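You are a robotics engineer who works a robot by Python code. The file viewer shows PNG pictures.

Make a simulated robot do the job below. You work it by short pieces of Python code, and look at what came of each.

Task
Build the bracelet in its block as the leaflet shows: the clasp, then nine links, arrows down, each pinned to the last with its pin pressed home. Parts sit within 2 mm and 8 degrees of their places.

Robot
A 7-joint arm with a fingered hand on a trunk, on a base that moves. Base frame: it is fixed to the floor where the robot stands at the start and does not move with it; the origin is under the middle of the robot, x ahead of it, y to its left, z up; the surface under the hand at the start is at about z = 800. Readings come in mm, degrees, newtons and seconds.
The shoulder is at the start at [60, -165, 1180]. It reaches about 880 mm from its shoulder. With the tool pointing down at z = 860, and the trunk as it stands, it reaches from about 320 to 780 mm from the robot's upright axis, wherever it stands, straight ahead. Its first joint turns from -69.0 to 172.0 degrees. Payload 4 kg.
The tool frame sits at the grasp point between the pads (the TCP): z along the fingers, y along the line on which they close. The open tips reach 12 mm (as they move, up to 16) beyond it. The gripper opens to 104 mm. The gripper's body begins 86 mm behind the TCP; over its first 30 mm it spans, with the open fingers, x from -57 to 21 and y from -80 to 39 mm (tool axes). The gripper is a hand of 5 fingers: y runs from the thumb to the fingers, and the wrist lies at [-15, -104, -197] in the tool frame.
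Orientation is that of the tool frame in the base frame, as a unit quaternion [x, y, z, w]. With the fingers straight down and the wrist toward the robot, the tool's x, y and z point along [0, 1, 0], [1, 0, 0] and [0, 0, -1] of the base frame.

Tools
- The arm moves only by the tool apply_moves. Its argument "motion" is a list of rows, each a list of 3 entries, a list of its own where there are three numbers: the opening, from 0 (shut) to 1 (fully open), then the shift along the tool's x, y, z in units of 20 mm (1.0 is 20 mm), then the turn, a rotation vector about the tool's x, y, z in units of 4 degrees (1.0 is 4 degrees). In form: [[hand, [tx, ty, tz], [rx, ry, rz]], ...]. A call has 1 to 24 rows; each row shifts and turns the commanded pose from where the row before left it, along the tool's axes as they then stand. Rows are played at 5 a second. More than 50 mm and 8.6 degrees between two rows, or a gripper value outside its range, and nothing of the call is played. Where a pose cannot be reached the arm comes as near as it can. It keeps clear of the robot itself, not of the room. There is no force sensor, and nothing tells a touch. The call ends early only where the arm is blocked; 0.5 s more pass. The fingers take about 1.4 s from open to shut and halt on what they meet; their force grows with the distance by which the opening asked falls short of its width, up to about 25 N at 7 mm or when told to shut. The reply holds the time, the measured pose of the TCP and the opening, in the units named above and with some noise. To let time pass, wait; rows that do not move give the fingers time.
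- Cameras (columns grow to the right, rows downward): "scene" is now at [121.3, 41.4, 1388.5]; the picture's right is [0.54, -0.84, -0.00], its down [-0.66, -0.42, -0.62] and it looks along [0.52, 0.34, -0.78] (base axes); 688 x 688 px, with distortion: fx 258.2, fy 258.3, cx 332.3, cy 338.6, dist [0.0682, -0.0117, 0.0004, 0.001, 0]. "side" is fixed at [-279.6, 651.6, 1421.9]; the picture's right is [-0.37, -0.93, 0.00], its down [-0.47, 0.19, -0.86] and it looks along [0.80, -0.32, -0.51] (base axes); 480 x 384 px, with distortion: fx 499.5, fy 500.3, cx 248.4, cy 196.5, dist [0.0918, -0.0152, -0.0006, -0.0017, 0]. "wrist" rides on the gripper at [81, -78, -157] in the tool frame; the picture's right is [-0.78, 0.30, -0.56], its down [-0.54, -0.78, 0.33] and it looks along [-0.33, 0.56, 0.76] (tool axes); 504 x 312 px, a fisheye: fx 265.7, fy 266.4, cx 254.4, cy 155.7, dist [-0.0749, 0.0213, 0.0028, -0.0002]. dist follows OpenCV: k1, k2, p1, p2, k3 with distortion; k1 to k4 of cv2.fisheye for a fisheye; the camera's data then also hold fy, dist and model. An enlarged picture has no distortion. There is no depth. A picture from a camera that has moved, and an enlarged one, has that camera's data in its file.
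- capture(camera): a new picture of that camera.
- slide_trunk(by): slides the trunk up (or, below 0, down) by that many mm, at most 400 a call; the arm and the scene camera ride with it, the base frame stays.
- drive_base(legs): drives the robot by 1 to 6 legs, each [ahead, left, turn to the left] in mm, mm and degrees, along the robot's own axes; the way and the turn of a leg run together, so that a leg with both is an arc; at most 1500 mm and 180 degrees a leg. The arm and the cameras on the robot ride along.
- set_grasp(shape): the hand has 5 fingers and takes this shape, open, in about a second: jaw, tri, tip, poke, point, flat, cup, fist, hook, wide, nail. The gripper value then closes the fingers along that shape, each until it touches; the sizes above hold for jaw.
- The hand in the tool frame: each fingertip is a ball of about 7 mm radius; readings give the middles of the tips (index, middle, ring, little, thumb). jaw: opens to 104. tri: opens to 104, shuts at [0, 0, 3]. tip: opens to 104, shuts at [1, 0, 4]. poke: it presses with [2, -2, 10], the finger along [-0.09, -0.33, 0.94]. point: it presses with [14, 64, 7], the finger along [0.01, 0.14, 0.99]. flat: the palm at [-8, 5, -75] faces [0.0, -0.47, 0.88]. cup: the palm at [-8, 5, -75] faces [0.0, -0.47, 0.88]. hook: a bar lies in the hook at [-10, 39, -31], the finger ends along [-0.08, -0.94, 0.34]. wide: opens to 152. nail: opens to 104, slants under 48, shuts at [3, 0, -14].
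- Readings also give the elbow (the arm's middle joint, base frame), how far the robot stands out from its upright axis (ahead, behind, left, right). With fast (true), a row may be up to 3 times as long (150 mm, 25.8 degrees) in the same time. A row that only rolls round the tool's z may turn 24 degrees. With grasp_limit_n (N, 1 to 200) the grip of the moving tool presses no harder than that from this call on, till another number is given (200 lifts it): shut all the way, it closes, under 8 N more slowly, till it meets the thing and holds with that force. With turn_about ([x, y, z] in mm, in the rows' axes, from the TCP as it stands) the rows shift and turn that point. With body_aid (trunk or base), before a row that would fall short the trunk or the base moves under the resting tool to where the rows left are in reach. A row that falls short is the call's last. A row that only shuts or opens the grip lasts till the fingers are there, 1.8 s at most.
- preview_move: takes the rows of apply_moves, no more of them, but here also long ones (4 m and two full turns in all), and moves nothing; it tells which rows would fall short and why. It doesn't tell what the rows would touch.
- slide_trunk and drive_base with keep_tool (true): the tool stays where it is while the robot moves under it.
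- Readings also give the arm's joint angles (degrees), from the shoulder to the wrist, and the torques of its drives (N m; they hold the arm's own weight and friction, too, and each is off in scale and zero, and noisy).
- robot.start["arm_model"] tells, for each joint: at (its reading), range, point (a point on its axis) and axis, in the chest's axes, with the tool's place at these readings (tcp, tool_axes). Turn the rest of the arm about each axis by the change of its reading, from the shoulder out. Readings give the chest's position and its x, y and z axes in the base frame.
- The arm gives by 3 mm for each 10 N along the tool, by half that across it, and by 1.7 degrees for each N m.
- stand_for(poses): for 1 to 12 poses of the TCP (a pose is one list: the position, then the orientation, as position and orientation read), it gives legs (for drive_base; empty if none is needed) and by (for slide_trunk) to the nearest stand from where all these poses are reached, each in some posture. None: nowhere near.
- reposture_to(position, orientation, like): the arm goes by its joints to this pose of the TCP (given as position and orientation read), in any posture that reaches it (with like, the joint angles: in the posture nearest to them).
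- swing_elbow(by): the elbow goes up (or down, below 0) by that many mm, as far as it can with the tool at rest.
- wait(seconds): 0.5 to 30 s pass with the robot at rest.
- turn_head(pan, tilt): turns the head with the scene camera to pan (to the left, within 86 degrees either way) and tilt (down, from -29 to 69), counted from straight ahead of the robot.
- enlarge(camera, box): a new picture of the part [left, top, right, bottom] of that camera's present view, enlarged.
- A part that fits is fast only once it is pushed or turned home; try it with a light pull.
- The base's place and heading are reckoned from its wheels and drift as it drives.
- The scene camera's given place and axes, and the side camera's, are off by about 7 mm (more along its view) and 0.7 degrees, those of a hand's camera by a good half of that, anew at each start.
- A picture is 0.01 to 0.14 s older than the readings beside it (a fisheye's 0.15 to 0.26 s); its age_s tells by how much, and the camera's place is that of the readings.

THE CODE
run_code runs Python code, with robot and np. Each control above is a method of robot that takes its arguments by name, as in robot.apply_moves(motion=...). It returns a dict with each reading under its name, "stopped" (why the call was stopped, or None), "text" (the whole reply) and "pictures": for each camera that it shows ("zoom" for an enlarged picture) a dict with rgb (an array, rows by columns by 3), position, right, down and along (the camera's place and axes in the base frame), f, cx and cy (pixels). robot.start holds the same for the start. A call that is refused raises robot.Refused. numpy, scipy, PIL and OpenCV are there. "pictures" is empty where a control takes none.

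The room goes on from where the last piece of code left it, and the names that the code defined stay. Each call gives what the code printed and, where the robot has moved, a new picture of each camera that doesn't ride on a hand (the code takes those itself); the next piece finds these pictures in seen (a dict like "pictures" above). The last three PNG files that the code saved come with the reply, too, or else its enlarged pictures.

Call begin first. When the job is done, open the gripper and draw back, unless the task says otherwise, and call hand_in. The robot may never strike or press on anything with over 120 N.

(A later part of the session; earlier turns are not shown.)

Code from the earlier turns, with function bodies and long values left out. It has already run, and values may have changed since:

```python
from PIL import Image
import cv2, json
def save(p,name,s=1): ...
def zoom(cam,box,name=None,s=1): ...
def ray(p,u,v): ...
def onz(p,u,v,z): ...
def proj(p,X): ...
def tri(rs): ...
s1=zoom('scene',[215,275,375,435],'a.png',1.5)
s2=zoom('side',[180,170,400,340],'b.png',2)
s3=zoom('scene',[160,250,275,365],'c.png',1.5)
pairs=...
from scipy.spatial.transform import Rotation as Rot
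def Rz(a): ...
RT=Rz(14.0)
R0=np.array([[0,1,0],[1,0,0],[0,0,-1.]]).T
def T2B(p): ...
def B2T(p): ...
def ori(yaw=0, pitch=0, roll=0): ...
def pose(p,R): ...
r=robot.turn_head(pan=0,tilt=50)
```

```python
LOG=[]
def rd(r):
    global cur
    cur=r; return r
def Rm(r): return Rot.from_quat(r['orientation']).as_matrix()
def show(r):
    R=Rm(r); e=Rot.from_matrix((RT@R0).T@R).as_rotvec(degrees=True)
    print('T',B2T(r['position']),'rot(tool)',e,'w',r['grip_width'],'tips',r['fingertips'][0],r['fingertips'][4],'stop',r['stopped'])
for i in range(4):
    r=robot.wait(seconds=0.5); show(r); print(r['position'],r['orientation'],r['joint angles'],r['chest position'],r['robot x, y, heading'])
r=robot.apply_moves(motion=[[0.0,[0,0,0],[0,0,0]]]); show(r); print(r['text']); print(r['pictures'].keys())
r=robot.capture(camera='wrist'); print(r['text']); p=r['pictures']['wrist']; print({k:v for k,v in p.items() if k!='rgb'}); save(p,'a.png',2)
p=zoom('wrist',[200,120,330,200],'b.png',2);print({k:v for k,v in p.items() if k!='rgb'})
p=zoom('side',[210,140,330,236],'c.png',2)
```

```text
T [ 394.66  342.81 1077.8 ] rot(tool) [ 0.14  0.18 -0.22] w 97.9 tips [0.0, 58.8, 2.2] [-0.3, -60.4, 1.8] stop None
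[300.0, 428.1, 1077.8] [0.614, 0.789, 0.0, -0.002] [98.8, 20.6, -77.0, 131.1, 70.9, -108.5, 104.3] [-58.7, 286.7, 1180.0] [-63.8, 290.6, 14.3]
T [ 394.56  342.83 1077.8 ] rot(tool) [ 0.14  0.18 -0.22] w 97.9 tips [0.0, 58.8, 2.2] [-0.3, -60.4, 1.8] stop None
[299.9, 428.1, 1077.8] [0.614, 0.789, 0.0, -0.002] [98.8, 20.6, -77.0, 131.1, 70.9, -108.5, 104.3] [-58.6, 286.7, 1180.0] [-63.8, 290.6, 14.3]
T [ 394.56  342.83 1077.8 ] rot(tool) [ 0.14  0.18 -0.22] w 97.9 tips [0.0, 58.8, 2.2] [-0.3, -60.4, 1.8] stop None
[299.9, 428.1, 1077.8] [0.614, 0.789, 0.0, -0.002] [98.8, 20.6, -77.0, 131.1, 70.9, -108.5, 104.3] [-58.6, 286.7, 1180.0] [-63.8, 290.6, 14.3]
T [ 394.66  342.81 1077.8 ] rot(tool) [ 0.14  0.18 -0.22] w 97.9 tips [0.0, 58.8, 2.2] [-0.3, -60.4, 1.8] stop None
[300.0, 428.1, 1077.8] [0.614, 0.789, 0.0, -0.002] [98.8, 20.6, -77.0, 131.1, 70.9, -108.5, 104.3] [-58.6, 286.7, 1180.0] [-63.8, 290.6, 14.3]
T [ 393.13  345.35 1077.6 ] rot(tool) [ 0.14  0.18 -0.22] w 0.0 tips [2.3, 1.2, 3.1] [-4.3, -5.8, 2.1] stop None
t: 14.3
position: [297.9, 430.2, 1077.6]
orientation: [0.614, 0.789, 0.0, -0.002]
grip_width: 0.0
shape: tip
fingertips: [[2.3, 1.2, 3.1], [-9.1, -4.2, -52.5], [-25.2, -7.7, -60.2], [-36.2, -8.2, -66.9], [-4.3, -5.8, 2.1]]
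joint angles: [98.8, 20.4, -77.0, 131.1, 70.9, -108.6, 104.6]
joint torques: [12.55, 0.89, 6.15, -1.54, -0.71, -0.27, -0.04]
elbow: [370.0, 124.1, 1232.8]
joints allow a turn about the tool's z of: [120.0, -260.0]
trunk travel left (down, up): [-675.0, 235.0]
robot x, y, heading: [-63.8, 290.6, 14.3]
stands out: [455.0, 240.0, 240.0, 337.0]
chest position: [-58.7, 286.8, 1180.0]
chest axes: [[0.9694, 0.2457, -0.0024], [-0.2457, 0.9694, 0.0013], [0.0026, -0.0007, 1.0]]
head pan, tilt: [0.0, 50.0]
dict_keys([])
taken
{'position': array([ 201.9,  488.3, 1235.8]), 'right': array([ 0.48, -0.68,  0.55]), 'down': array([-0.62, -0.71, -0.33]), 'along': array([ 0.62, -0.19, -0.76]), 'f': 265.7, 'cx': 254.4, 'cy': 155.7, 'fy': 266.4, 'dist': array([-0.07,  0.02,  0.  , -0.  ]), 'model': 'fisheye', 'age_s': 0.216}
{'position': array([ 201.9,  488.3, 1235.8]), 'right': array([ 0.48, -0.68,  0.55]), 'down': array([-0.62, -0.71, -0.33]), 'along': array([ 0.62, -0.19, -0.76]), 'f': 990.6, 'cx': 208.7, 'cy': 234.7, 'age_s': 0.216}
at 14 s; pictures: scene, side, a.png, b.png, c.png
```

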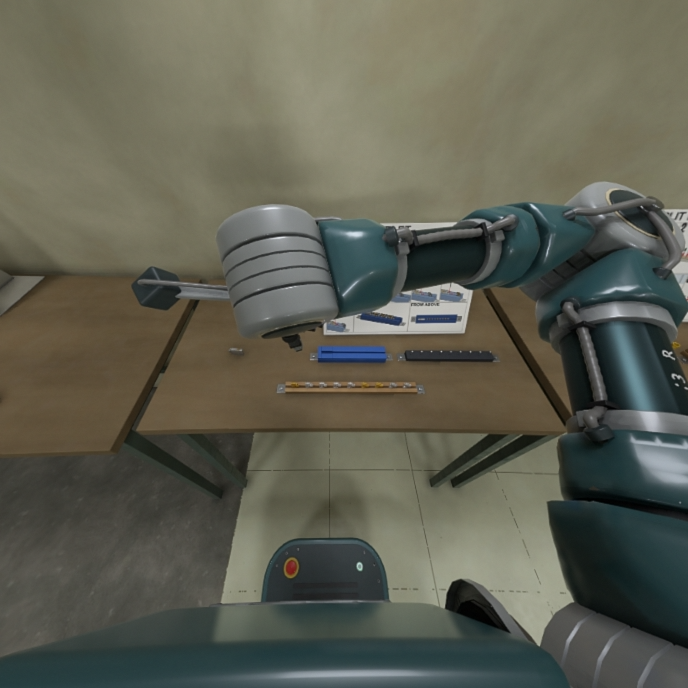

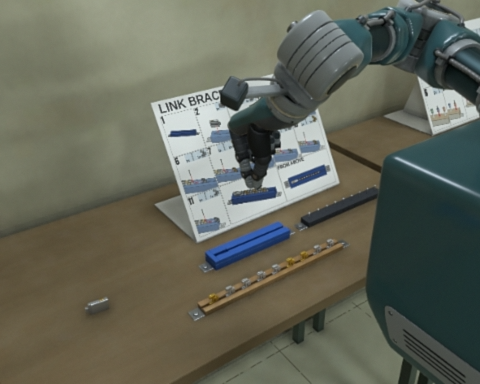

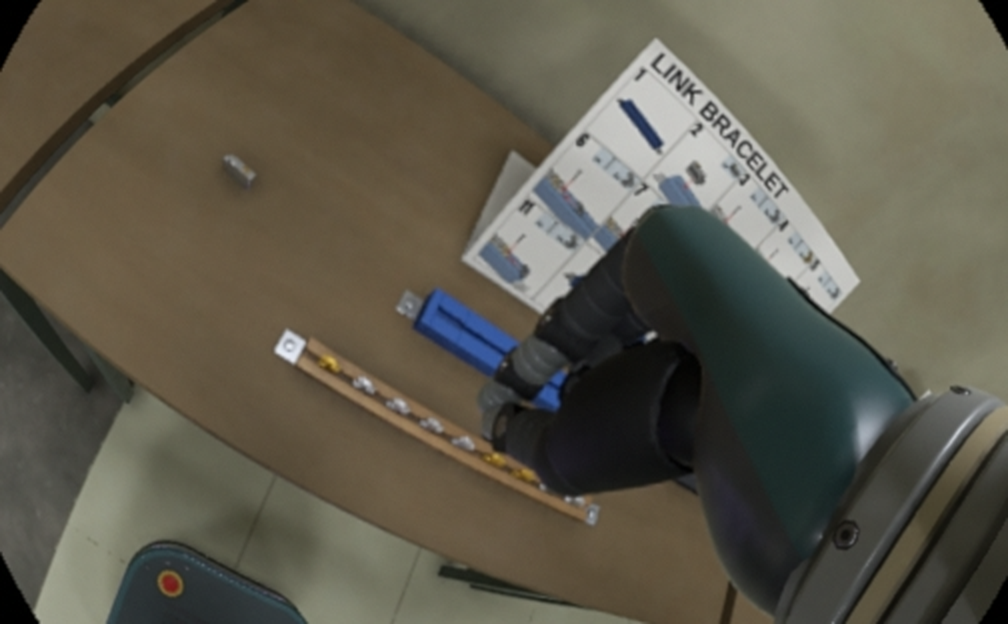

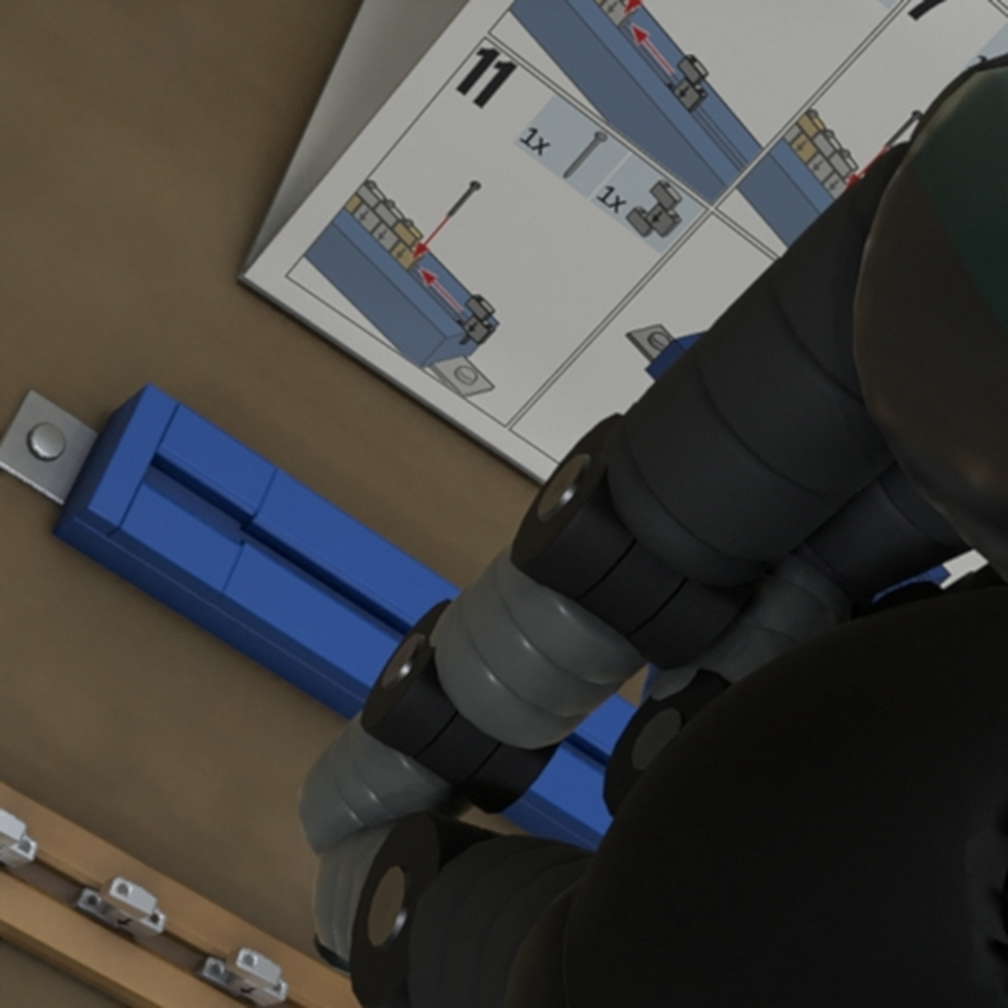

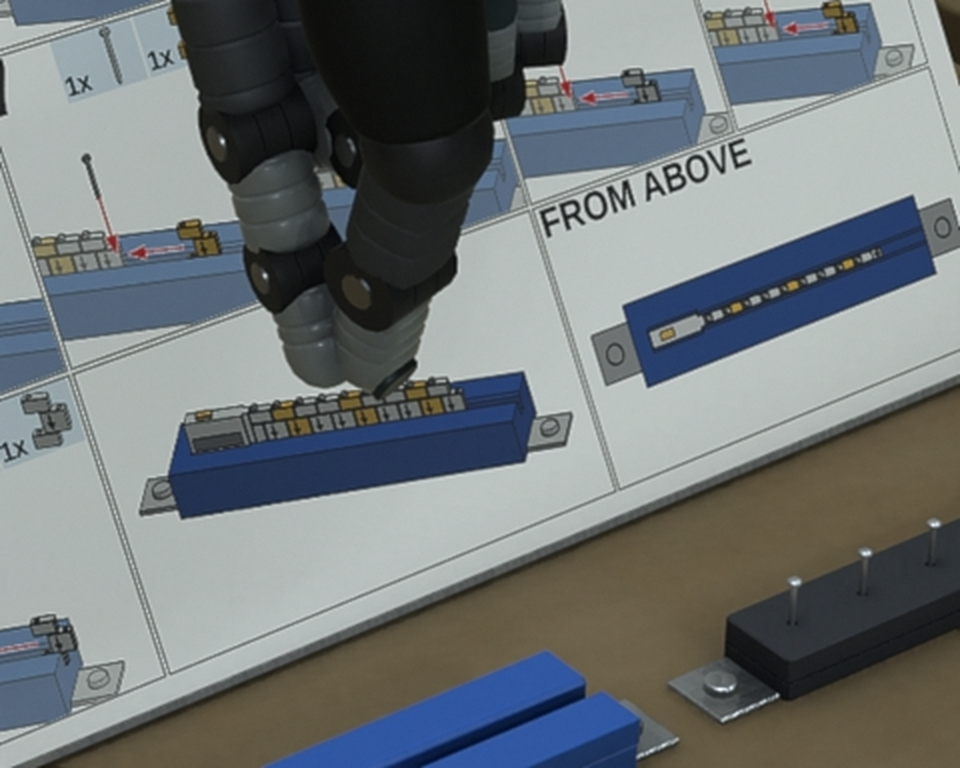

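```python
Z=[0,0,0]
for g in [0.2,0.12,0.08,0.05,0.02,0.2]:
    r=robot.apply_moves(motion=[[g,Z,Z]]); r=robot.wait(seconds=0.5); print(g,end=' ');show(r)
for n in [2,5,10]:
    r=robot.apply_moves(motion=[[0,Z,Z]],grasp_limit_n=n); r=robot.wait(seconds=1);print('N',n,end=' ');show(r)
    r=robot.apply_moves(motion=[[0.15,Z,Z]])
show(r)
for d in [[0.5,0,0],[0.5,0,0],[-0.5,0,0],[-0.5,0,0],[0,0.5,0],[0,0.5,0],[0,-0.5,0],[0,-.5,0],[0,0,0.5],[0,0,-.5],[5,0,0],[-5,0,0]]:
    r=robot.apply_moves(motion=[[0.15,list(np.array(d)/20),Z]]); print(d,end=' ');show(r)
```

```text
0.2 T [ 393.08  345.16 1077.6 ] rot(tool) [ 0.14  0.18 -0.22] w 19.7 tips [0.9, 16.5, 4.2] [-0.1, -17.8, 3.2] stop None
0.12 T [ 393.08  345.16 1077.6 ] rot(tool) [ 0.14  0.18 -0.22] w 13.2 tips [0.7, 12.1, 3.7] [-0.1, -14.9, 3.2] stop None
0.08 T [ 393.08  345.16 1077.6 ] rot(tool) [ 0.14  0.18 -0.22] w 7.2 tips [1.6, 10.7, 4.4] [0.1, -12.0, 2.9] stop None
0.05 T [ 393.08  345.16 1077.6 ] rot(tool) [ 0.14  0.18 -0.22] w 5.9 tips [0.7, 9.8, 4.2] [0.2, -11.0, 3.3] stop None
0.02 T [ 393.08  345.16 1077.6 ] rot(tool) [ 0.14  0.18 -0.22] w 1.3 tips [1.2, 9.2, 4.6] [0.5, -9.4, 3.1] stop None
0.2 T [ 393.08  345.16 1077.6 ] rot(tool) [ 0.14  0.18 -0.22] w 17.9 tips [1.3, 16.9, 3.2] [-0.2, -18.8, 4.0] stop None
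N 2 T [ 393.08  345.16 1077.6 ] rot(tool) [ 0.14  0.18 -0.22] w 0.2 tips [2.1, 4.1, 3.4] [-0.3, -8.2, 3.4] stop None
N 5 T [ 393.08  345.16 1077.6 ] rot(tool) [ 0.16  0.02 -0.22] w 0.0 tips [2.4, 4.5, 3.9] [-0.7, -6.2, 3.9] stop None
N 10 T [ 393.08  345.16 1077.6 ] rot(tool) [ 0.14  0.18 -0.22] w 0.2 tips [2.1, 3.0, 3.6] [0.5, -6.9, 3.0] stop None
T [ 393.08  345.16 1077.6 ] rot(tool) [ 0.14  0.18 -0.22] w 14.2 tips [0.1, 15.1, 3.6] [-0.2, -14.7, 3.3] stop None
[0.5, 0, 0] T [ 392.93  345.81 1077.7 ] rot(tool) [ 0.21  0.27 -0.38] w 14.2 tips [0.1, 15.1, 3.6] [-0.2, -14.7, 3.3] stop None
[0.5, 0, 0] T [ 392.01  345.84 1078.8 ] rot(tool) [ 0.32  0.04 -0.38] w 14.2 tips [0.1, 15.1, 3.6] [-0.2, -14.7, 3.3] stop None
[-0.5, 0, 0] T [ 393.8  345.6 1078.6] rot(tool) [ 0.05  0.25 -0.22] w 14.2 tips [0.1, 15.1, 3.6] [-0.2, -14.7, 3.3] stop None
[-0.5, 0, 0] T [ 393.83  345.69 1078.5 ] rot(tool) [ 0.05  0.25 -0.22] w 14.2 tips [0.1, 15.1, 3.6] [-0.2, -14.7, 3.3] stop None
[0, 0.5, 0] T [ 393.68  345.52 1078.4 ] rot(tool) [ 0.07  0.09 -0.22] w 14.2 tips [0.1, 15.1, 3.6] [-0.2, -14.7, 3.3] stop None
[0, 0.5, 0] T [ 393.61  344.41 1079.1 ] rot(tool) [ 0.07  0.09 -0.29] w 14.2 tips [0.1, 15.1, 3.6] [-0.2, -14.7, 3.3] stop None
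[0, -0.5, 0] T [ 393.61  344.82 1077.7 ] rot(tool) [ 0.14  0.18 -0.06] w 14.2 tips [0.1, 15.1, 3.6] [-0.2, -14.7, 3.3] stop None
[0, -0.5, 0] T [ 391.45  346.08 1078.5 ] rot(tool) [ 0.14  0.18 -0.06] w 14.2 tips [0.1, 15.1, 3.6] [-0.2, -14.7, 3.3] stop None
[0, 0, 0.5] T [ 391.35  346.1  1078.4 ] rot(tool) [ 0.14  0.18 -0.29] w 14.2 tips [0.1, 15.1, 3.6] [-0.2, -14.7, 3.3] stop None
[0, 0, -0.5] T [ 391.6   345.84 1078.8 ] rot(tool) [ 0.14  0.18 -0.29] w 14.2 tips [0.1, 15.1, 3.6] [-0.2, -14.7, 3.3] stop None
[5, 0, 0] T [ 391.55  351.42 1078.2 ] rot(tool) [ 0.07  0.09 -0.22] w 14.2 tips [0.1, 15.1, 3.6] [-0.2, -14.7, 3.3] stop None
[-5, 0, 0] T [ 391.91  344.62 1077.4 ] rot(tool) [ 0.05  0.25 -0.22] w 14.2 tips [0.1, 15.1, 3.6] [-0.2, -14.7, 3.3] stop None
at 39 s; pictures: scene, side
```

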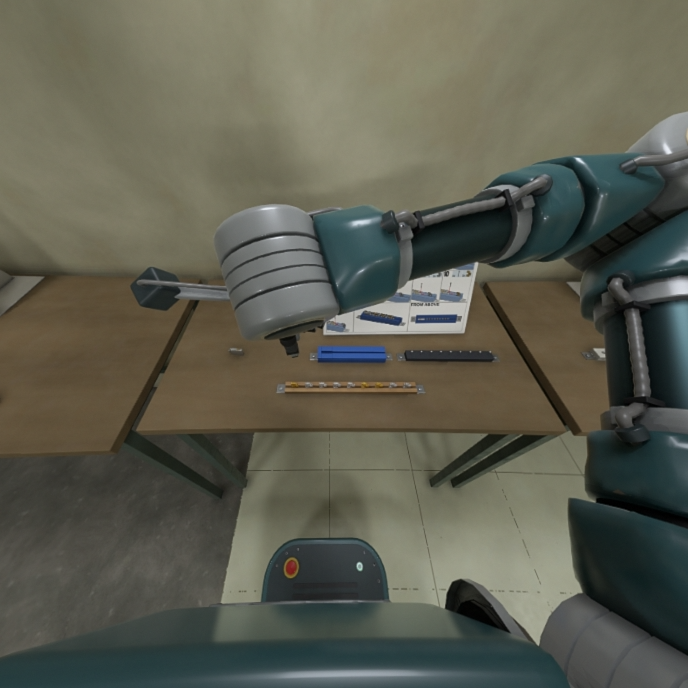

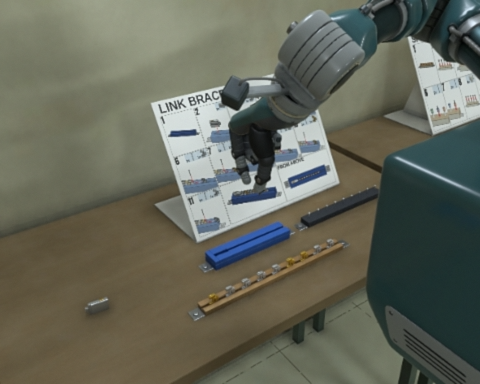

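```python
G=0.15
CMDp=np.array(r['position'],float); CMDR=Rm(r); cur=r
def rows_to(p,R,g,step=20,rstep=6,p0=None,Rr=None):
    p0=CMDp if p0 is None else p0; Rr=CMDR if Rr is None else Rr
    d=np.array(p,float)-p0; rv=Rot.from_matrix(Rr.T@R).as_rotvec(degrees=True)
    n=max(1,int(np.ceil(max(np.linalg.norm(d)/step,np.linalg.norm(rv)/rstep)-1e-9)))
    rows=[];Rc=Rr.copy();dR=Rot.from_rotvec(rv/n,degrees=True).as_matrix()
    for i in range(n):
        rows.append([float(g),[float(x) for x in Rc.T@d/n/20],[float(x) for x in rv/n/4]]); Rc=Rc@dR
    return rows
def play(rows,**kw):
    global CMDp,CMDR,cur
    for i in range(0,len(rows),24):
        ch=rows[i:i+24]
        r=robot.apply_moves(motion=ch,**kw); cur=r
        for g,t,w in ch:
            CMDp=CMDp+CMDR@np.array(t)*20; CMDR=CMDR@Rot.from_rotvec(np.array(w)*4,degrees=True).as_matrix()
        LOG.append((CMDp.copy(),CMDR.copy(),{k:v for k,v in r.items() if k!='pictures'}))
        if r['stopped']:
            print('STOPPED',r['stopped']); CMDp=np.array(r['position'],float);CMDR=Rm(r); raise RuntimeError(r['text'])
    return r
def go(pT,R=None,g=None,step=25,rstep=6,**kw):
    global G
    if g is not None: G=g
    R=CMDR if R is None else R
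    return play(rows_to(T2B(pT),R,G,step,rstep),**kw)
def rel(d,step=10,**kw): return go(B2T(CMDp)+np.array(d,float),step=step,**kw)
def err(): return B2T(cur['position'])-B2T(CMDp), RT.T@Rot.from_matrix(Rm(cur)@CMDR.T).as_rotvec(degrees=True)
def st(tag=''):
    e=err(); print(tag,'T',B2T(cur['position']),'err',e[0],e[1],'w',cur['grip_width'],'tips',cur['fingertips'][0],cur['fingertips'][4],'elb',np.round(B2T(cur['elbow'])))
go([480,230,960],ori()); st()
for i in range(4):
    rel([0,5,0]);st(); rel([0,-5,0]);st()
for d in [[0,.5,0]]*4+[[0,-.5,0]]*4+[[.5,0,0]]*4+[[-.5,0,0]]*4+[[0,0,-1]]*5:
    rel(d);st(str(d))
print(cur['text'])
```

```text
T [480.1  231.22 963.8 ] err [0.1  1.22 3.8 ] [0.11 0.23 0.22] w 14.2 tips [0.1, 15.1, 3.6] [-0.2, -14.7, 3.3] elb [ 326.  -97. 1202.]
 T [481.16 236.73 962.7 ] err [1.16 1.73 2.7 ] [0.09 0.07 0.22] w 14.2 tips [0.1, 15.1, 3.6] [-0.2, -14.7, 3.3] elb [ 328.  -95. 1204.]
 T [480.73 230.86 962.5 ] err [0.73 0.86 2.5 ] [0.25 0.05 0.22] w 14.2 tips [0.1, 15.1, 3.6] [-0.2, -14.7, 3.3] elb [ 325.  -95. 1202.]
 T [481.26 235.47 961.6 ] err [1.26 0.47 1.6 ] [0.25 0.05 0.22] w 14.2 tips [0.1, 15.1, 3.6] [-0.2, -14.7, 3.3] elb [ 329.  -92. 1199.]
 T [480.85 230.93 962.  ] err [0.85 0.93 2.  ] [0.27 0.21 0.29] w 14.2 tips [0.1, 15.1, 3.6] [-0.2, -14.7, 3.3] elb [ 323.  -99. 1202.]
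 T [482.06 235.37 961.8 ] err [2.06 0.37 1.8 ] [0.18 0.14 0.29] w 14.2 tips [0.1, 15.1, 3.6] [-0.2, -14.7, 3.3] elb [ 326.  -92. 1199.]
 T [481.29 229.79 961.3 ] err [ 1.29 -0.21  1.3 ] [0.25 0.05 0.13] w 14.2 tips [0.1, 15.1, 3.6] [-0.2, -14.7, 3.3] elb [ 324.  -97. 1200.]
 T [480.05 235.15 960.2 ] err [0.05 0.15 0.2 ] [0.25 0.05 0.13] w 14.2 tips [0.1, 15.1, 3.6] [-0.2, -14.7, 3.3] elb [ 326.  -94. 1200.]
 T [480.97 230.59 961.6 ] err [0.97 0.59 1.6 ] [0.25 0.05 0.22] w 14.2 tips [0.1, 15.1, 3.6] [-0.2, -14.7, 3.3] elb [ 325.  -97. 1198.]
[0, 0.5, 0] T [480.37 231.46 962.2 ] err [0.37 0.96 2.2 ] [0.25 0.05 0.22] w 14.2 tips [0.1, 15.1, 3.6] [-0.2, -14.7, 3.3] elb [ 327.  -98. 1198.]
[0, 0.5, 0] T [480.34 231.37 961.7 ] err [0.34 0.37 1.7 ] [ 0.32 -0.04  0.22] w 14.2 tips [0.1, 15.1, 3.6] [-0.2, -14.7, 3.3] elb [ 327.  -98. 1198.]
[0, 0.5, 0] T [480.9  231.95 961.2 ] err [0.9  0.45 1.2 ] [ 0.32 -0.04  0.22] w 14.2 tips [0.1, 15.1, 3.6] [-0.2, -14.7, 3.3] elb [ 324.  -96. 1197.]
[0, 0.5, 0] T [481.09 231.9  961.3 ] err [ 1.09 -0.1   1.3 ] [ 0.32 -0.04  0.22] w 14.2 tips [0.1, 15.1, 3.6] [-0.2, -14.7, 3.3] elb [ 324.  -96. 1197.]
[0, -0.5, 0] T [480.56 231.42 961.3 ] err [ 0.56 -0.08  1.3 ] [0.25 0.05 0.22] w 14.2 tips [0.1, 15.1, 3.6] [-0.2, -14.7, 3.3] elb [ 323.  -96. 1196.]
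[0, -0.5, 0] T [480.58 231.51 961.4 ] err [0.58 0.51 1.4 ] [0.25 0.05 0.38] w 14.2 tips [0.1, 15.1, 3.6] [-0.2, -14.7, 3.3] elb [ 323.  -96. 1196.]
[0, -0.5, 0] T [479.64 229.38 960.6 ] err [-0.36 -1.12  0.6 ] [0.25 0.05 0.38] w 14.2 tips [0.1, 15.1, 3.6] [-0.2, -14.7, 3.3] elb [ 320. -100. 1202.]
[0, -0.5, 0] T [480.05 228.14 961.4 ] err [ 0.05 -1.86  1.4 ] [0.18 0.14 0.13] w 14.2 tips [0.1, 15.1, 3.6] [-0.2, -14.7, 3.3] elb [ 321.  -97. 1197.]
[0.5, 0, 0] T [481.31 229.48 960.8 ] err [ 0.81 -0.52  0.8 ] [0.18 0.14 0.22] w 14.2 tips [0.1, 15.1, 3.6] [-0.2, -14.7, 3.3] elb [ 323.  -99. 1194.]
[0.5, 0, 0] T [482.31 230.16 960.4 ] err [1.31 0.16 0.4 ] [0.02 0.16 0.22] w 14.2 tips [0.1, 15.1, 3.6] [-0.2, -14.7, 3.3] elb [ 321.  -96. 1199.]
[0.5, 0, 0] T [483.35 229.38 959.6 ] err [ 1.85 -0.62 -0.4 ] [0.09 0.07 0.29] w 14.2 tips [0.1, 15.1, 3.6] [-0.2, -14.7, 3.3] elb [ 324.  -99. 1194.]
[0.5, 0, 0] T [483.33 229.28 959.5 ] err [ 1.33 -0.72 -0.5 ] [0.25 0.05 0.22] w 14.2 tips [0.1, 15.1, 3.6] [-0.2, -14.7, 3.3] elb [ 324.  -99. 1194.]
[-0.5, 0, 0] T [483.23 229.31 959.5 ] err [ 1.73 -0.69 -0.5 ] [0.25 0.05 0.22] w 14.2 tips [0.1, 15.1, 3.6] [-0.2, -14.7, 3.3] elb [ 324.  -99. 1194.]
[-0.5, 0, 0] T [482.23 228.63 962.2 ] err [ 1.23 -1.37  2.2 ] [0.09 0.07 0.22] w 14.2 tips [0.1, 15.1, 3.6] [-0.2, -14.7, 3.3] elb [ 324.  -99. 1194.]
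[-0.5, 0, 0] T [481.77 229.26 962.  ] err [ 1.27 -0.74  2.  ] [0.25 0.05 0.22] w 14.2 tips [0.1, 15.1, 3.6] [-0.2, -14.7, 3.3] elb [ 324.  -98. 1195.]
[-0.5, 0, 0] T [480.95 229.26 961.2 ] err [ 0.95 -0.74  1.2 ] [0.25 0.05 0.22] w 14.2 tips [0.1, 15.1, 3.6] [-0.2, -14.7, 3.3] elb [ 324. -102. 1197.]
[0, 0, -1] T [480.34 230.54 960.5 ] err [0.34 0.54 1.5 ] [0.25 0.05 0.22] w 14.2 tips [0.1, 15.1, 3.6] [-0.2, -14.7, 3.3] elb [ 323.  -98. 1195.]
[0, 0, -1] T [481.12 230.76 958.7 ] err [1.12 0.76 0.7 ] [0.18 0.14 0.22] w 14.2 tips [0.1, 15.1, 3.6] [-0.2, -14.7, 3.3] elb [ 323.  -99. 1198.]
[0, 0, -1] T [480.8  229.91 957.6 ] err [ 0.8  -0.09  0.6 ] [0.09 0.07 0.13] w 14.2 tips [0.1, 15.1, 3.6] [-0.2, -14.7, 3.3] elb [ 325. -100. 1197.]
[0, 0, -1] T [480.44 230.11 957.  ] err [0.44 0.11 1.  ] [0.11 0.23 0.22] w 14.2 tips [0.1, 15.1, 3.6] [-0.2, -14.7, 3.3] elb [ 326.  -97. 1194.]
[0, 0, -1] T [480.27 231.49 956.  ] err [0.27 1.49 1.  ] [0.09 0.07 0.13] w 14.2 tips [0.1, 15.1, 3.6] [-0.2, -14.7, 3.3] elb [ 322.  -96. 1194.]
t: 56.2
position: [410.0, 340.8, 956.0]
orientation: [0.615, 0.789, 0.0, -0.001]
grip_width: 14.2
shape: tip
fingertips: [[0.1, 15.1, 3.6], [-8.2, -3.0, -46.7], [-24.8, -6.8, -54.6], [-35.8, -8.2, -61.2], [-0.2, -14.7, 3.3]]
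joint angles: [92.5, 45.2, -99.2, 129.6, 49.4, -81.2, 89.7]
joint torques: [11.97, 0.16, 6.63, -0.04, -0.86, -0.17, 0.03]
elbow: [335.9, -14.8, 1193.6]
joints allow a turn about the tool's z of: [90.0, -240.0]
trunk travel left (down, up): [-681.0, 229.0]
robot x, y, heading: [-63.8, 290.6, 14.3]
stands out: [514.0, 240.0, 240.0, 463.0]
chest position: [-58.8, 285.7, 1187.0]
chest axes: [[0.9694, 0.2457, -0.0024], [-0.2457, 0.9694, 0.0024], [0.0029, -0.0017, 1.0]]
head pan, tilt: [0.0, 50.0]
at 56 s; pictures: scene, side
```

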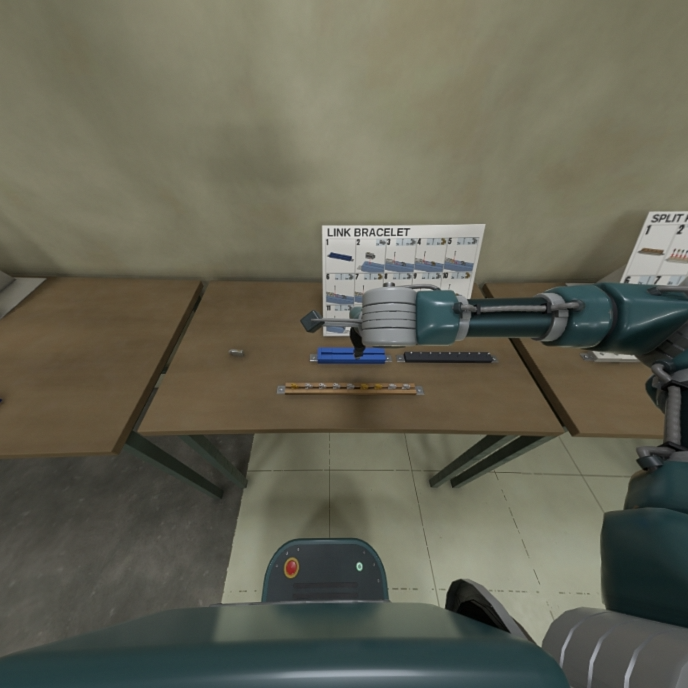

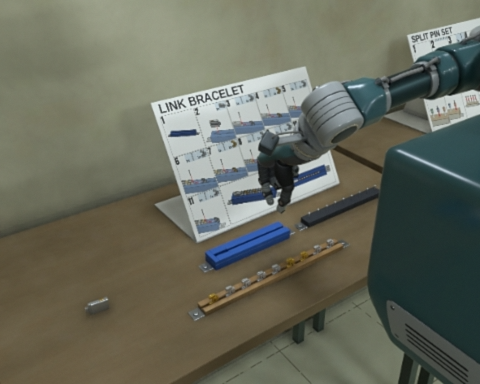

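```python
r=robot.capture(camera='wrist'); p=r['pictures']['wrist']; save(p,'a.png',2)
WF=dict(fx=265.7,fy=266.4,cx=254.4,cy=155.7,k=[-0.0749,0.0213,0.0028,-0.0002])
def wpix(pw,X):
    d=np.array(X,float)-pw['position']; x,y,z=d@pw['right'],d@pw['down'],d@pw['along']
    rr=np.hypot(x,y); th=np.arctan2(rr,z); k=WF['k']; td=th*(1+k[0]*th**2+k[1]*th**4+k[2]*th**6+k[3]*th**8)
    return np.array([WF['cx']+WF['fx']*td*x/rr,WF['cy']+WF['fy']*td*y/rr])
c=wpix(p,T2B([546,320,845])); print(c)
box=[c[0]-26,c[1]-26,c[0]+26,c[1]+26]
q0=zoom('wrist',box,'b.png',2); print({k:v for k,v in q0.items() if k!='rgb'},q0['rgb'].shape)
def gray(p): return cv2.cvtColor(p['rgb'],cv2.COLOR_RGB2GRAY).astype(np.float32)
def shift(a,b):
    w=cv2.createHanningWindow(a.shape[::-1],cv2.CV_32F)
    M=np.eye(2,3,dtype=np.float32); s,_=cv2.phaseCorrelate(cv2.GaussianBlur(a,(0,0),1.5),cv2.GaussianBlur(b,(0,0),1.5),w); M[:,2]=s
    try: _,M=cv2.findTransformECC(a,b,M,cv2.MOTION_TRANSLATION,(3,50,1e-5),None,5)
    except Exception as e: pass
    return M[:,2]
X=T2B([546,320,845]); J=np.array([proj(q0,X-T2B(d))-proj(q0,X) for d in np.eye(3)]).T; print(J)
for d in [[0,0,0]]+[[0,.5,0]]*4+[[0,-.5,0]]*4+[[.5,0,0]]*4+[[-.5,0,0]]*4:
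    rel(d); robot.wait(seconds=0.5); q=zoom('wrist',box); s=shift(gray(q0),gray(q))
    print(d,'cmd',B2T(CMDp),'read',B2T(cur['position']),'img',np.linalg.solve(J[:,:2],s), 'cam',B2T(q['position']))
```

```text
[154.35 132.65]
{'position': array([ 315.2,  399.8, 1114.9]), 'right': array([ 0.48, -0.68,  0.56]), 'down': array([-0.62, -0.71, -0.33]), 'along': array([ 0.62, -0.19, -0.76]), 'f': 1880.1, 'cx': 1025.7, 'cy': 439.8, 'age_s': 0.21} (504, 504, 3)
[[-3.48  6.04 -1.65]
 [ 4.83  3.77  2.67]]
[0, 0, 0] cmd [480. 230. 955.] read [480.34 231.37 955.9 ] img [-0.22  0.82] cam [ 402.56  311.67 1114.8 ]
[0, 0.5, 0] cmd [480.  230.5 955. ] read [480.27 231.49 955.9 ] img [-0.19  0.83] cam [ 402.56  311.67 1114.8 ]
[0, 0.5, 0] cmd [480. 231. 955.] read [480.27 231.49 955.9 ] img [-0.18  0.81] cam [ 402.56  311.67 1114.8 ]
[0, 0.5, 0] cmd [480.  231.5 955. ] read [480.03 231.76 955.4 ] img [-0.36  1.67] cam [ 403.43  312.28 1114.6 ]
[0, 0.5, 0] cmd [480. 232. 955.] read [480.03 231.76 955.3 ] img [-0.35  1.64] cam [ 403.43  312.28 1114.6 ]
[0, -0.5, 0] cmd [480.  231.5 955. ] read [480.03 231.76 955.4 ] img [-0.34  1.65] cam [ 403.43  312.28 1114.6 ]
[0, -0.5, 0] cmd [480. 231. 955.] read [480.63 230.47 956.1 ] img [-0.04  0.72] cam [ 403.04  311.14 1115.4 ]
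[0, -0.5, 0] cmd [480.  230.5 955. ] read [480.66 230.57 956.2 ] img [-0.03  0.73] cam [ 403.07  311.23 1115.4 ]
[0, -0.5, 0] cmd [480. 230. 955.] read [480.66 230.57 956.1 ] img [-0.23  0.67] cam [ 403.04  311.14 1115.  ]
[0.5, 0, 0] cmd [480.5 230.  955. ] read [481.43 231.2  955.4 ] img [0.33 0.62] cam [ 403.92  312.16 1115.  ]
[0.5, 0, 0] cmd [481. 230. 955.] read [481.53 229.53 955.7 ] img [ 1.29 -0.33] cam [ 404.96  309.32 1114.3 ]
[0.5, 0, 0] cmd [481.5 230.  955. ] read [484.44 230.04 955.7 ] img [ 1.38 -0.36] cam [ 404.77  309.37 1114.3 ]
[0.5, 0, 0] cmd [482. 230. 955.] read [484.37 230.16 955.8 ] img [ 1.69 -0.34] cam [ 404.33  309.68 1114.7 ]
[-0.5, 0, 0] cmd [481.5 230.  955. ] read [482.6  228.43 956.6 ] img [ 1.71 -0.41] cam [ 404.33  309.68 1114.6 ]
[-0.5, 0, 0] cmd [481. 230. 955.] read [481.94 229.53 957.1 ] img [ 0.82 -0.46] cam [ 403.41  310.12 1115.  ]
[-0.5, 0, 0] cmd [480.5 230.  955. ] read [481.31 230.71 955.8 ] img [ 0.21 -0.46] cam [ 403.07  311.23 1114.9 ]
[-0.5, 0, 0] cmd [480. 230. 955.] read [480.05 230.62 955.3 ] img [-0.49  0.34] cam [ 403.43  311.45 1114.2 ]
at 72 s; pictures: scene, side, a.png, b.png
```

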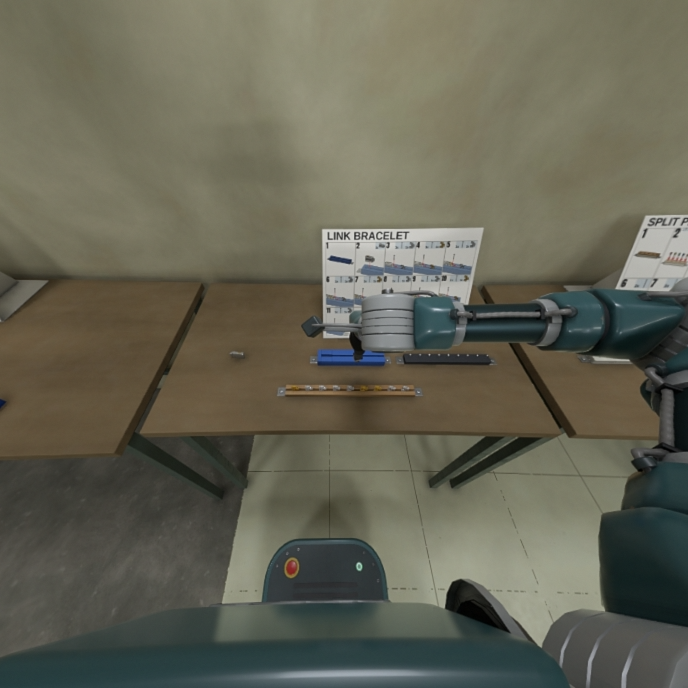

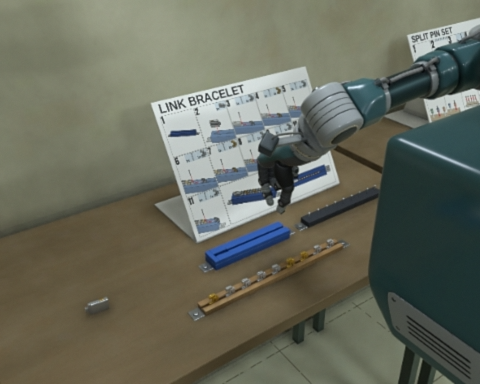

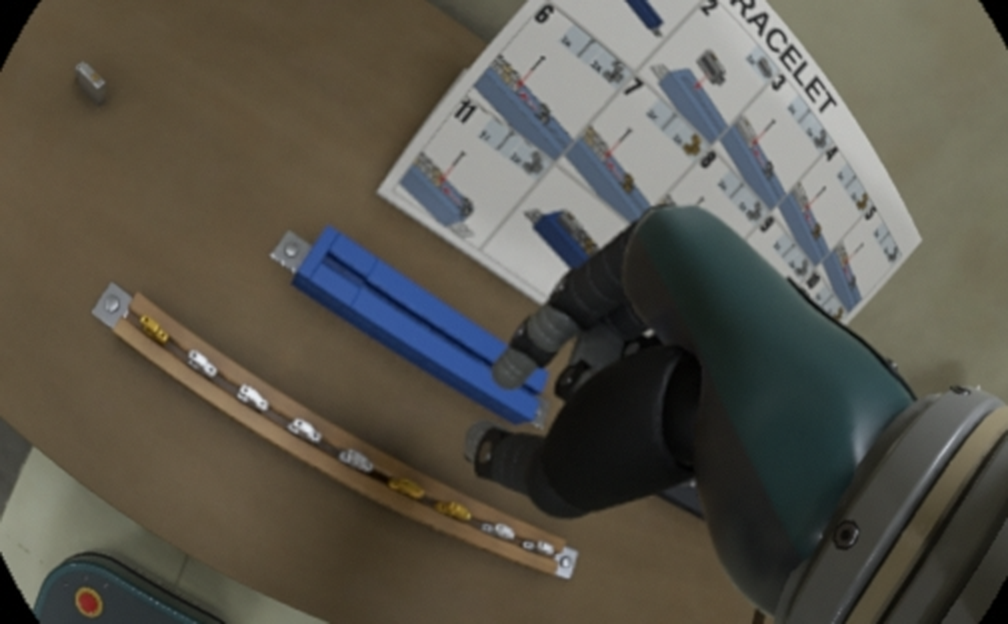

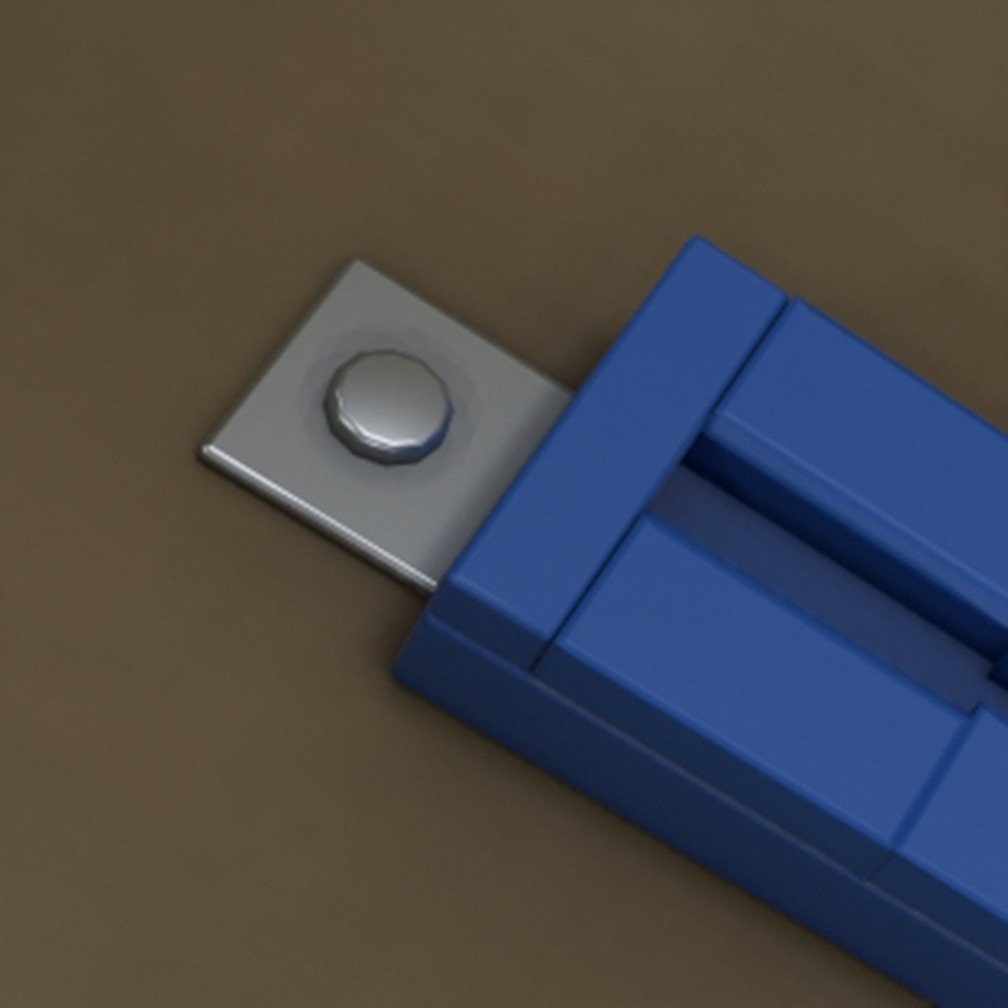

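```python
import pickle
def toT(p):
    q=dict(p)
    for k in('position','right','down','along'): q[k]=B2T(p[k])
    # orthonormalise
    M=np.array([q['right'],q['down'],q['along']]).T; U,_,Vt=np.linalg.svd(M); M=U@Vt
    q['right'],q['down'],q['along']=M.T; return q
SF=dict(scene=dict(fx=258.2,fy=258.3,cx=332.3,cy=338.6,d=[0.0682,-0.0117,0.0004,0.001,0],W=688,H=688),side=dict(fx=499.5,fy=500.3,cx=248.4,cy=196.5,d=[0.0918,-0.0152,-0.0006,-0.0017,0],W=480,H=384))
def campix(cam,pc,X):
    if cam=='wrist': return wpix(pc,X)
    s=SF[cam]; d=np.array(X,float)-pc['position']; v=np.array([[d@pc['right'],d@pc['down'],d@pc['along']]])
    K=np.array([[s['fx'],0,s['cx']],[0,s['fy'],s['cy']],[0,0,1]])
    return cv2.projectPoints(v,np.zeros(3),np.zeros(3),K,np.array(s['d']))[0].ravel()
def cap(cam): return toT(robot.capture(camera=cam)['pictures'][cam])
SZ=dict(wrist=(504,312),scene=(688,688),side=(480,384))
def look(cam,X,half=None,pc=None):
    pc=cap(cam) if pc is None else pc
    c=campix(cam,pc,X); W,H=SZ[cam]
    hx=half or dict(wrist=42,scene=57,side=40)[cam]; hy=hx*(0.8 if cam=='side' else 1)
    c=np.clip(c,[hx,hy],[W-hx,H-hy])
    q=toT(zoom(cam,np.round([c[0]-hx,c[1]-hy,c[0]+hx,c[1]+hy]))); q['cam']=cam; return q
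def sheet(ims,name,cols=2,size=None):
    ims=[i['rgb'] if isinstance(i,dict) else i for i in ims]
    if size: ims=[cv2.resize(i,(size,int(i.shape[0]*size/i.shape[1])),interpolation=cv2.INTER_CUBIC) for i in ims]
    h=max(i.shape[0] for i in ims);w=max(i.shape[1] for i in ims);rows=(len(ims)+cols-1)//cols
    S=np.zeros((rows*h,cols*w,3),np.uint8)
    for k,i in enumerate(ims): S[(k//cols)*h:(k//cols)*h+i.shape[0],(k%cols)*w:(k%cols)*w+i.shape[1]]=i
    Image.fromarray(S).save(name)
SUR=[]
def survey(targets):
    robot.wait(seconds=0.5); r=robot.wait(seconds=0.5)
    pc=cap('wrist'); ims=[]
    for X in targets:
        c=wpix(pc,X)
        if 20<c[0]<340 and 15<c[1]<300: ims.append(look('wrist',X,pc=pc))
    SUR.append(dict(pc=pc,ims=ims,p=B2T(r['position']),R=RT.T@Rm(r),cmd=(B2T(CMDp),RT.T@CMDR),r={k:v for k,v in r.items() if k!='pictures'}))
    return pc
TG=[[546,y,845] for y in (315,265,215,160)]+[[450,y,845] for y in (390,330,270,210,150,90)]+[[544,y,845] for y in (80,25,-30,-85,-135)]
pcs=[]
for P,yaw,pitch in [([490,300,910],0,0),([490,200,910],0,0),([490,100,910],0,0),([490,0,910],0,0),([490,-110,910],0,0),([490,-190,910],0,0)]:
    go(P,ori(yaw,pitch)); pcs.append(survey(TG)); st()
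sheet(pcs,'a.png',2)
sheet(SUR[1]['ims'],'b.png',3)
```

```text
T [488.64 299.79 910.9 ] err [-1.36 -0.21  0.9 ] [0.09 0.07 0.13] w 14.2 tips [0.1, 15.1, 3.6] [-0.2, -14.7, 3.3] elb [ 369.  -29. 1164.]
 T [490.04 203.29 912.2 ] err [0.04 3.29 2.2 ] [0.18 0.14 0.29] w 14.2 tips [0.1, 15.1, 3.6] [-0.2, -14.7, 3.3] elb [ 307. -116. 1171.]
 T [488.52 102.56 910.4 ] err [-1.48  2.56  0.4 ] [0.18 0.14 0.22] w 14.2 tips [0.1, 15.1, 3.6] [-0.2, -14.7, 3.3] elb [ 215. -177. 1178.]
 T [490.24   1.55 914.7 ] err [0.24 1.55 4.7 ] [0.25 0.05 0.22] w 14.2 tips [0.1, 15.1, 3.6] [-0.2, -14.7, 3.3] elb [ 139. -204. 1177.]
 T [ 491.57 -109.68  911.3 ] err [1.57 0.32 1.3 ] [0.18 0.14 0.22] w 14.2 tips [0.1, 15.1, 3.6] [-0.2, -14.7, 3.3] elb [  85. -211. 1180.]
 T [ 489.46 -189.64  913.4 ] err [-0.54  0.36  3.4 ] [0.25 0.05 0.38] w 14.2 tips [0.1, 15.1, 3.6] [-0.2, -14.7, 3.3] elb [  72. -210. 1184.]
at 85 s; pictures: scene, side, a.png
```

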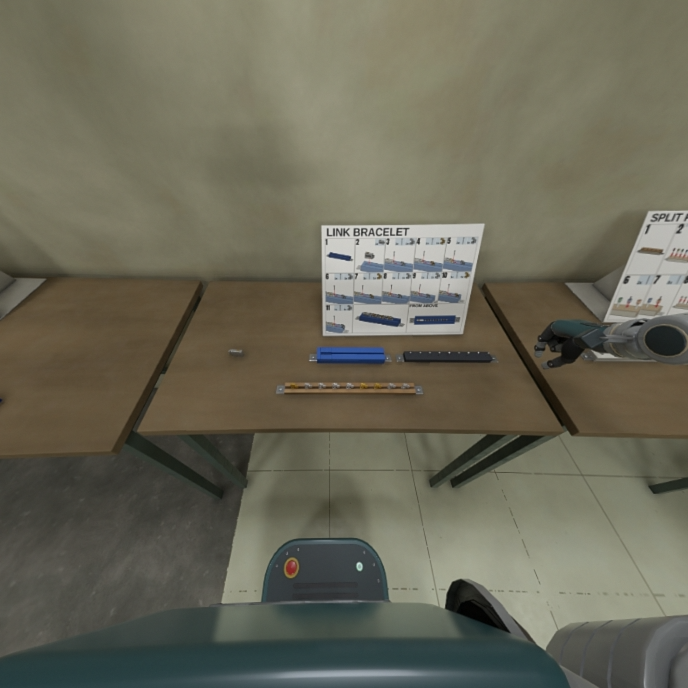

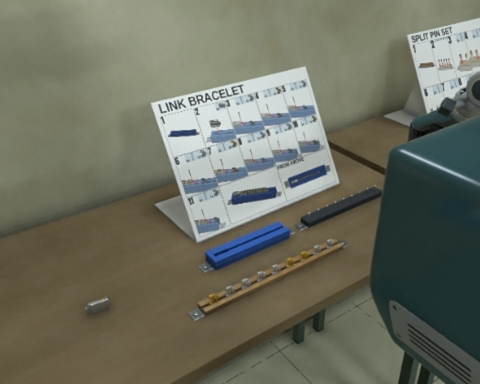

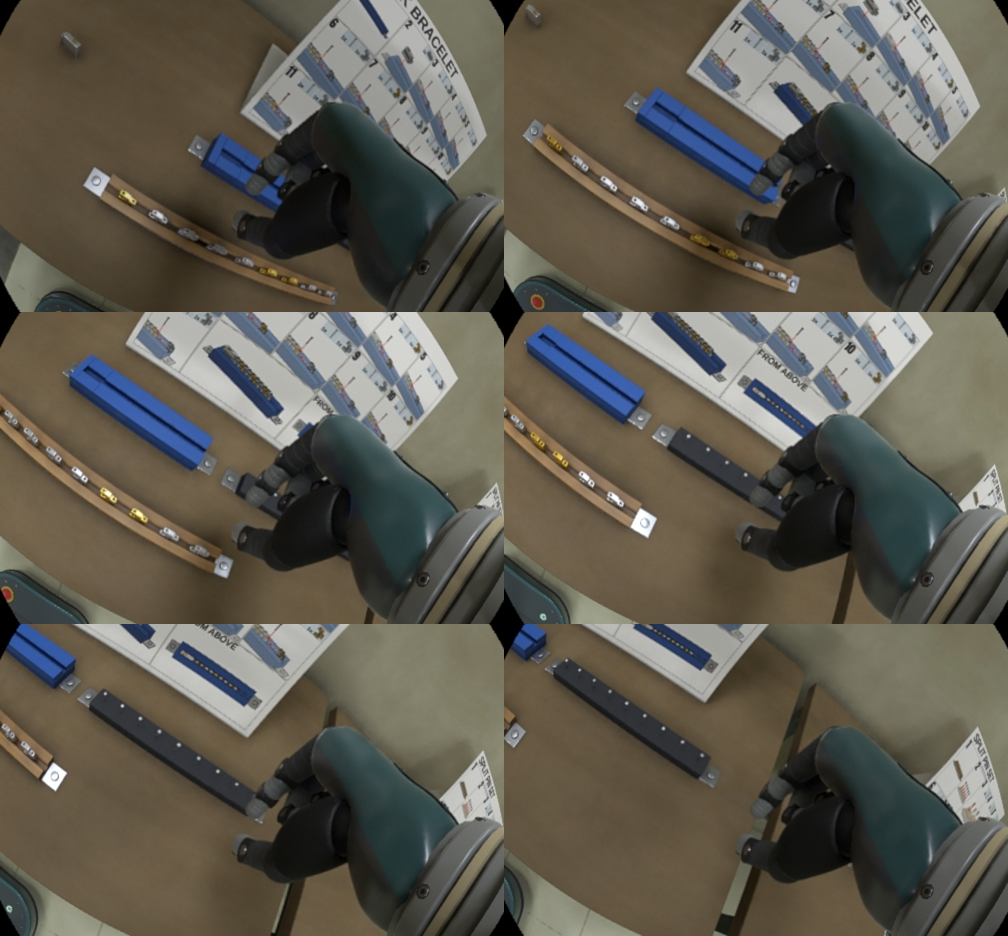

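```python
def prev(pT,R):
    r=robot.preview_move(motion=rows_to(T2B(pT),R,G,step=200,rstep=30)); return r['text']
pcs=[]
for P,yaw,pitch in [([440,-100,910],60,0),([450,20,910],75,0),([450,160,910],75,0),([470,300,910],70,0),([400,330,910],40,0),([400,200,900],0,0),([420,200,910],-25,0),([480,200,910],0,25)]:
    t=prev(P,ori(yaw,pitch)); 
    if 'short' in t and 'none' not in t.lower(): print(t)
    go(P,ori(yaw,pitch)); pcs.append(survey(TG)); st()
print(t)
sheet(pcs,'a.png',2)
```

```text
T [ 440.24 -101.83  913.1 ] err [ 0.24 -1.83  3.1 ] [-0.34 -0.23  0.37] w 14.2 tips [0.1, 15.1, 3.6] [-0.2, -14.7, 3.3] elb [  87. -211. 1182.]
 T [452.49  17.97 910.2 ] err [ 2.49 -2.03  0.2 ] [-0.3   0.2  -0.03] w 14.2 tips [0.1, 15.1, 3.6] [-0.2, -14.7, 3.3] elb [ 147. -202. 1172.]
 T [452.33 155.39 914.9 ] err [ 2.33 -4.61  4.9 ] [-0.3   0.2  -0.26] w 14.2 tips [0.1, 15.1, 3.6] [-0.2, -14.7, 3.3] elb [ 221. -177. 1168.]
 T [472.17 299.47 910.5 ] err [ 2.17 -0.53  0.5 ] [-0.26  0.32  0.16] w 14.2 tips [0.1, 15.1, 3.6] [-0.2, -14.7, 3.3] elb [ 327.  -95. 1156.]
 T [402.55 330.22 910.5 ] err [2.55 0.22 0.5 ] [-0.04  0.16 -0.11] w 14.2 tips [0.1, 15.1, 3.6] [-0.2, -14.7, 3.3] elb [ 345.  -65. 1130.]
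 T [402.24 198.38 901.5 ] err [ 2.24 -1.62  1.5 ] [ 0.41  0.03 -0.19] w 14.2 tips [0.1, 15.1, 3.6] [-0.2, -14.7, 3.3] elb [ 275. -133. 1118.]
 T [420.21 198.54 912.  ] err [ 0.21 -1.46  2.  ] [-0.05  0.1  -0.12] w 14.2 tips [0.1, 15.1, 3.6] [-0.2, -14.7, 3.3] elb [ 317.  -90. 1105.]
 T [479.9  199.01 911.9 ] err [-0.1  -0.99  1.9 ] [ 0.03  0.06 -0.01] w 14.2 tips [0.1, 15.1, 3.6] [-0.2, -14.7, 3.3] elb [ 221. -174. 1121.]
every row is in reach
fingertips at the last pose, as now bent (base frame): [[433.0, 315.0, 908.0], [423.0, 283.0, 951.0], [423.0, 264.0, 951.0], [425.0, 251.0, 952.0], [404.0, 307.0, 909.0]]
at 107 s; pictures: scene, side, a.png
```

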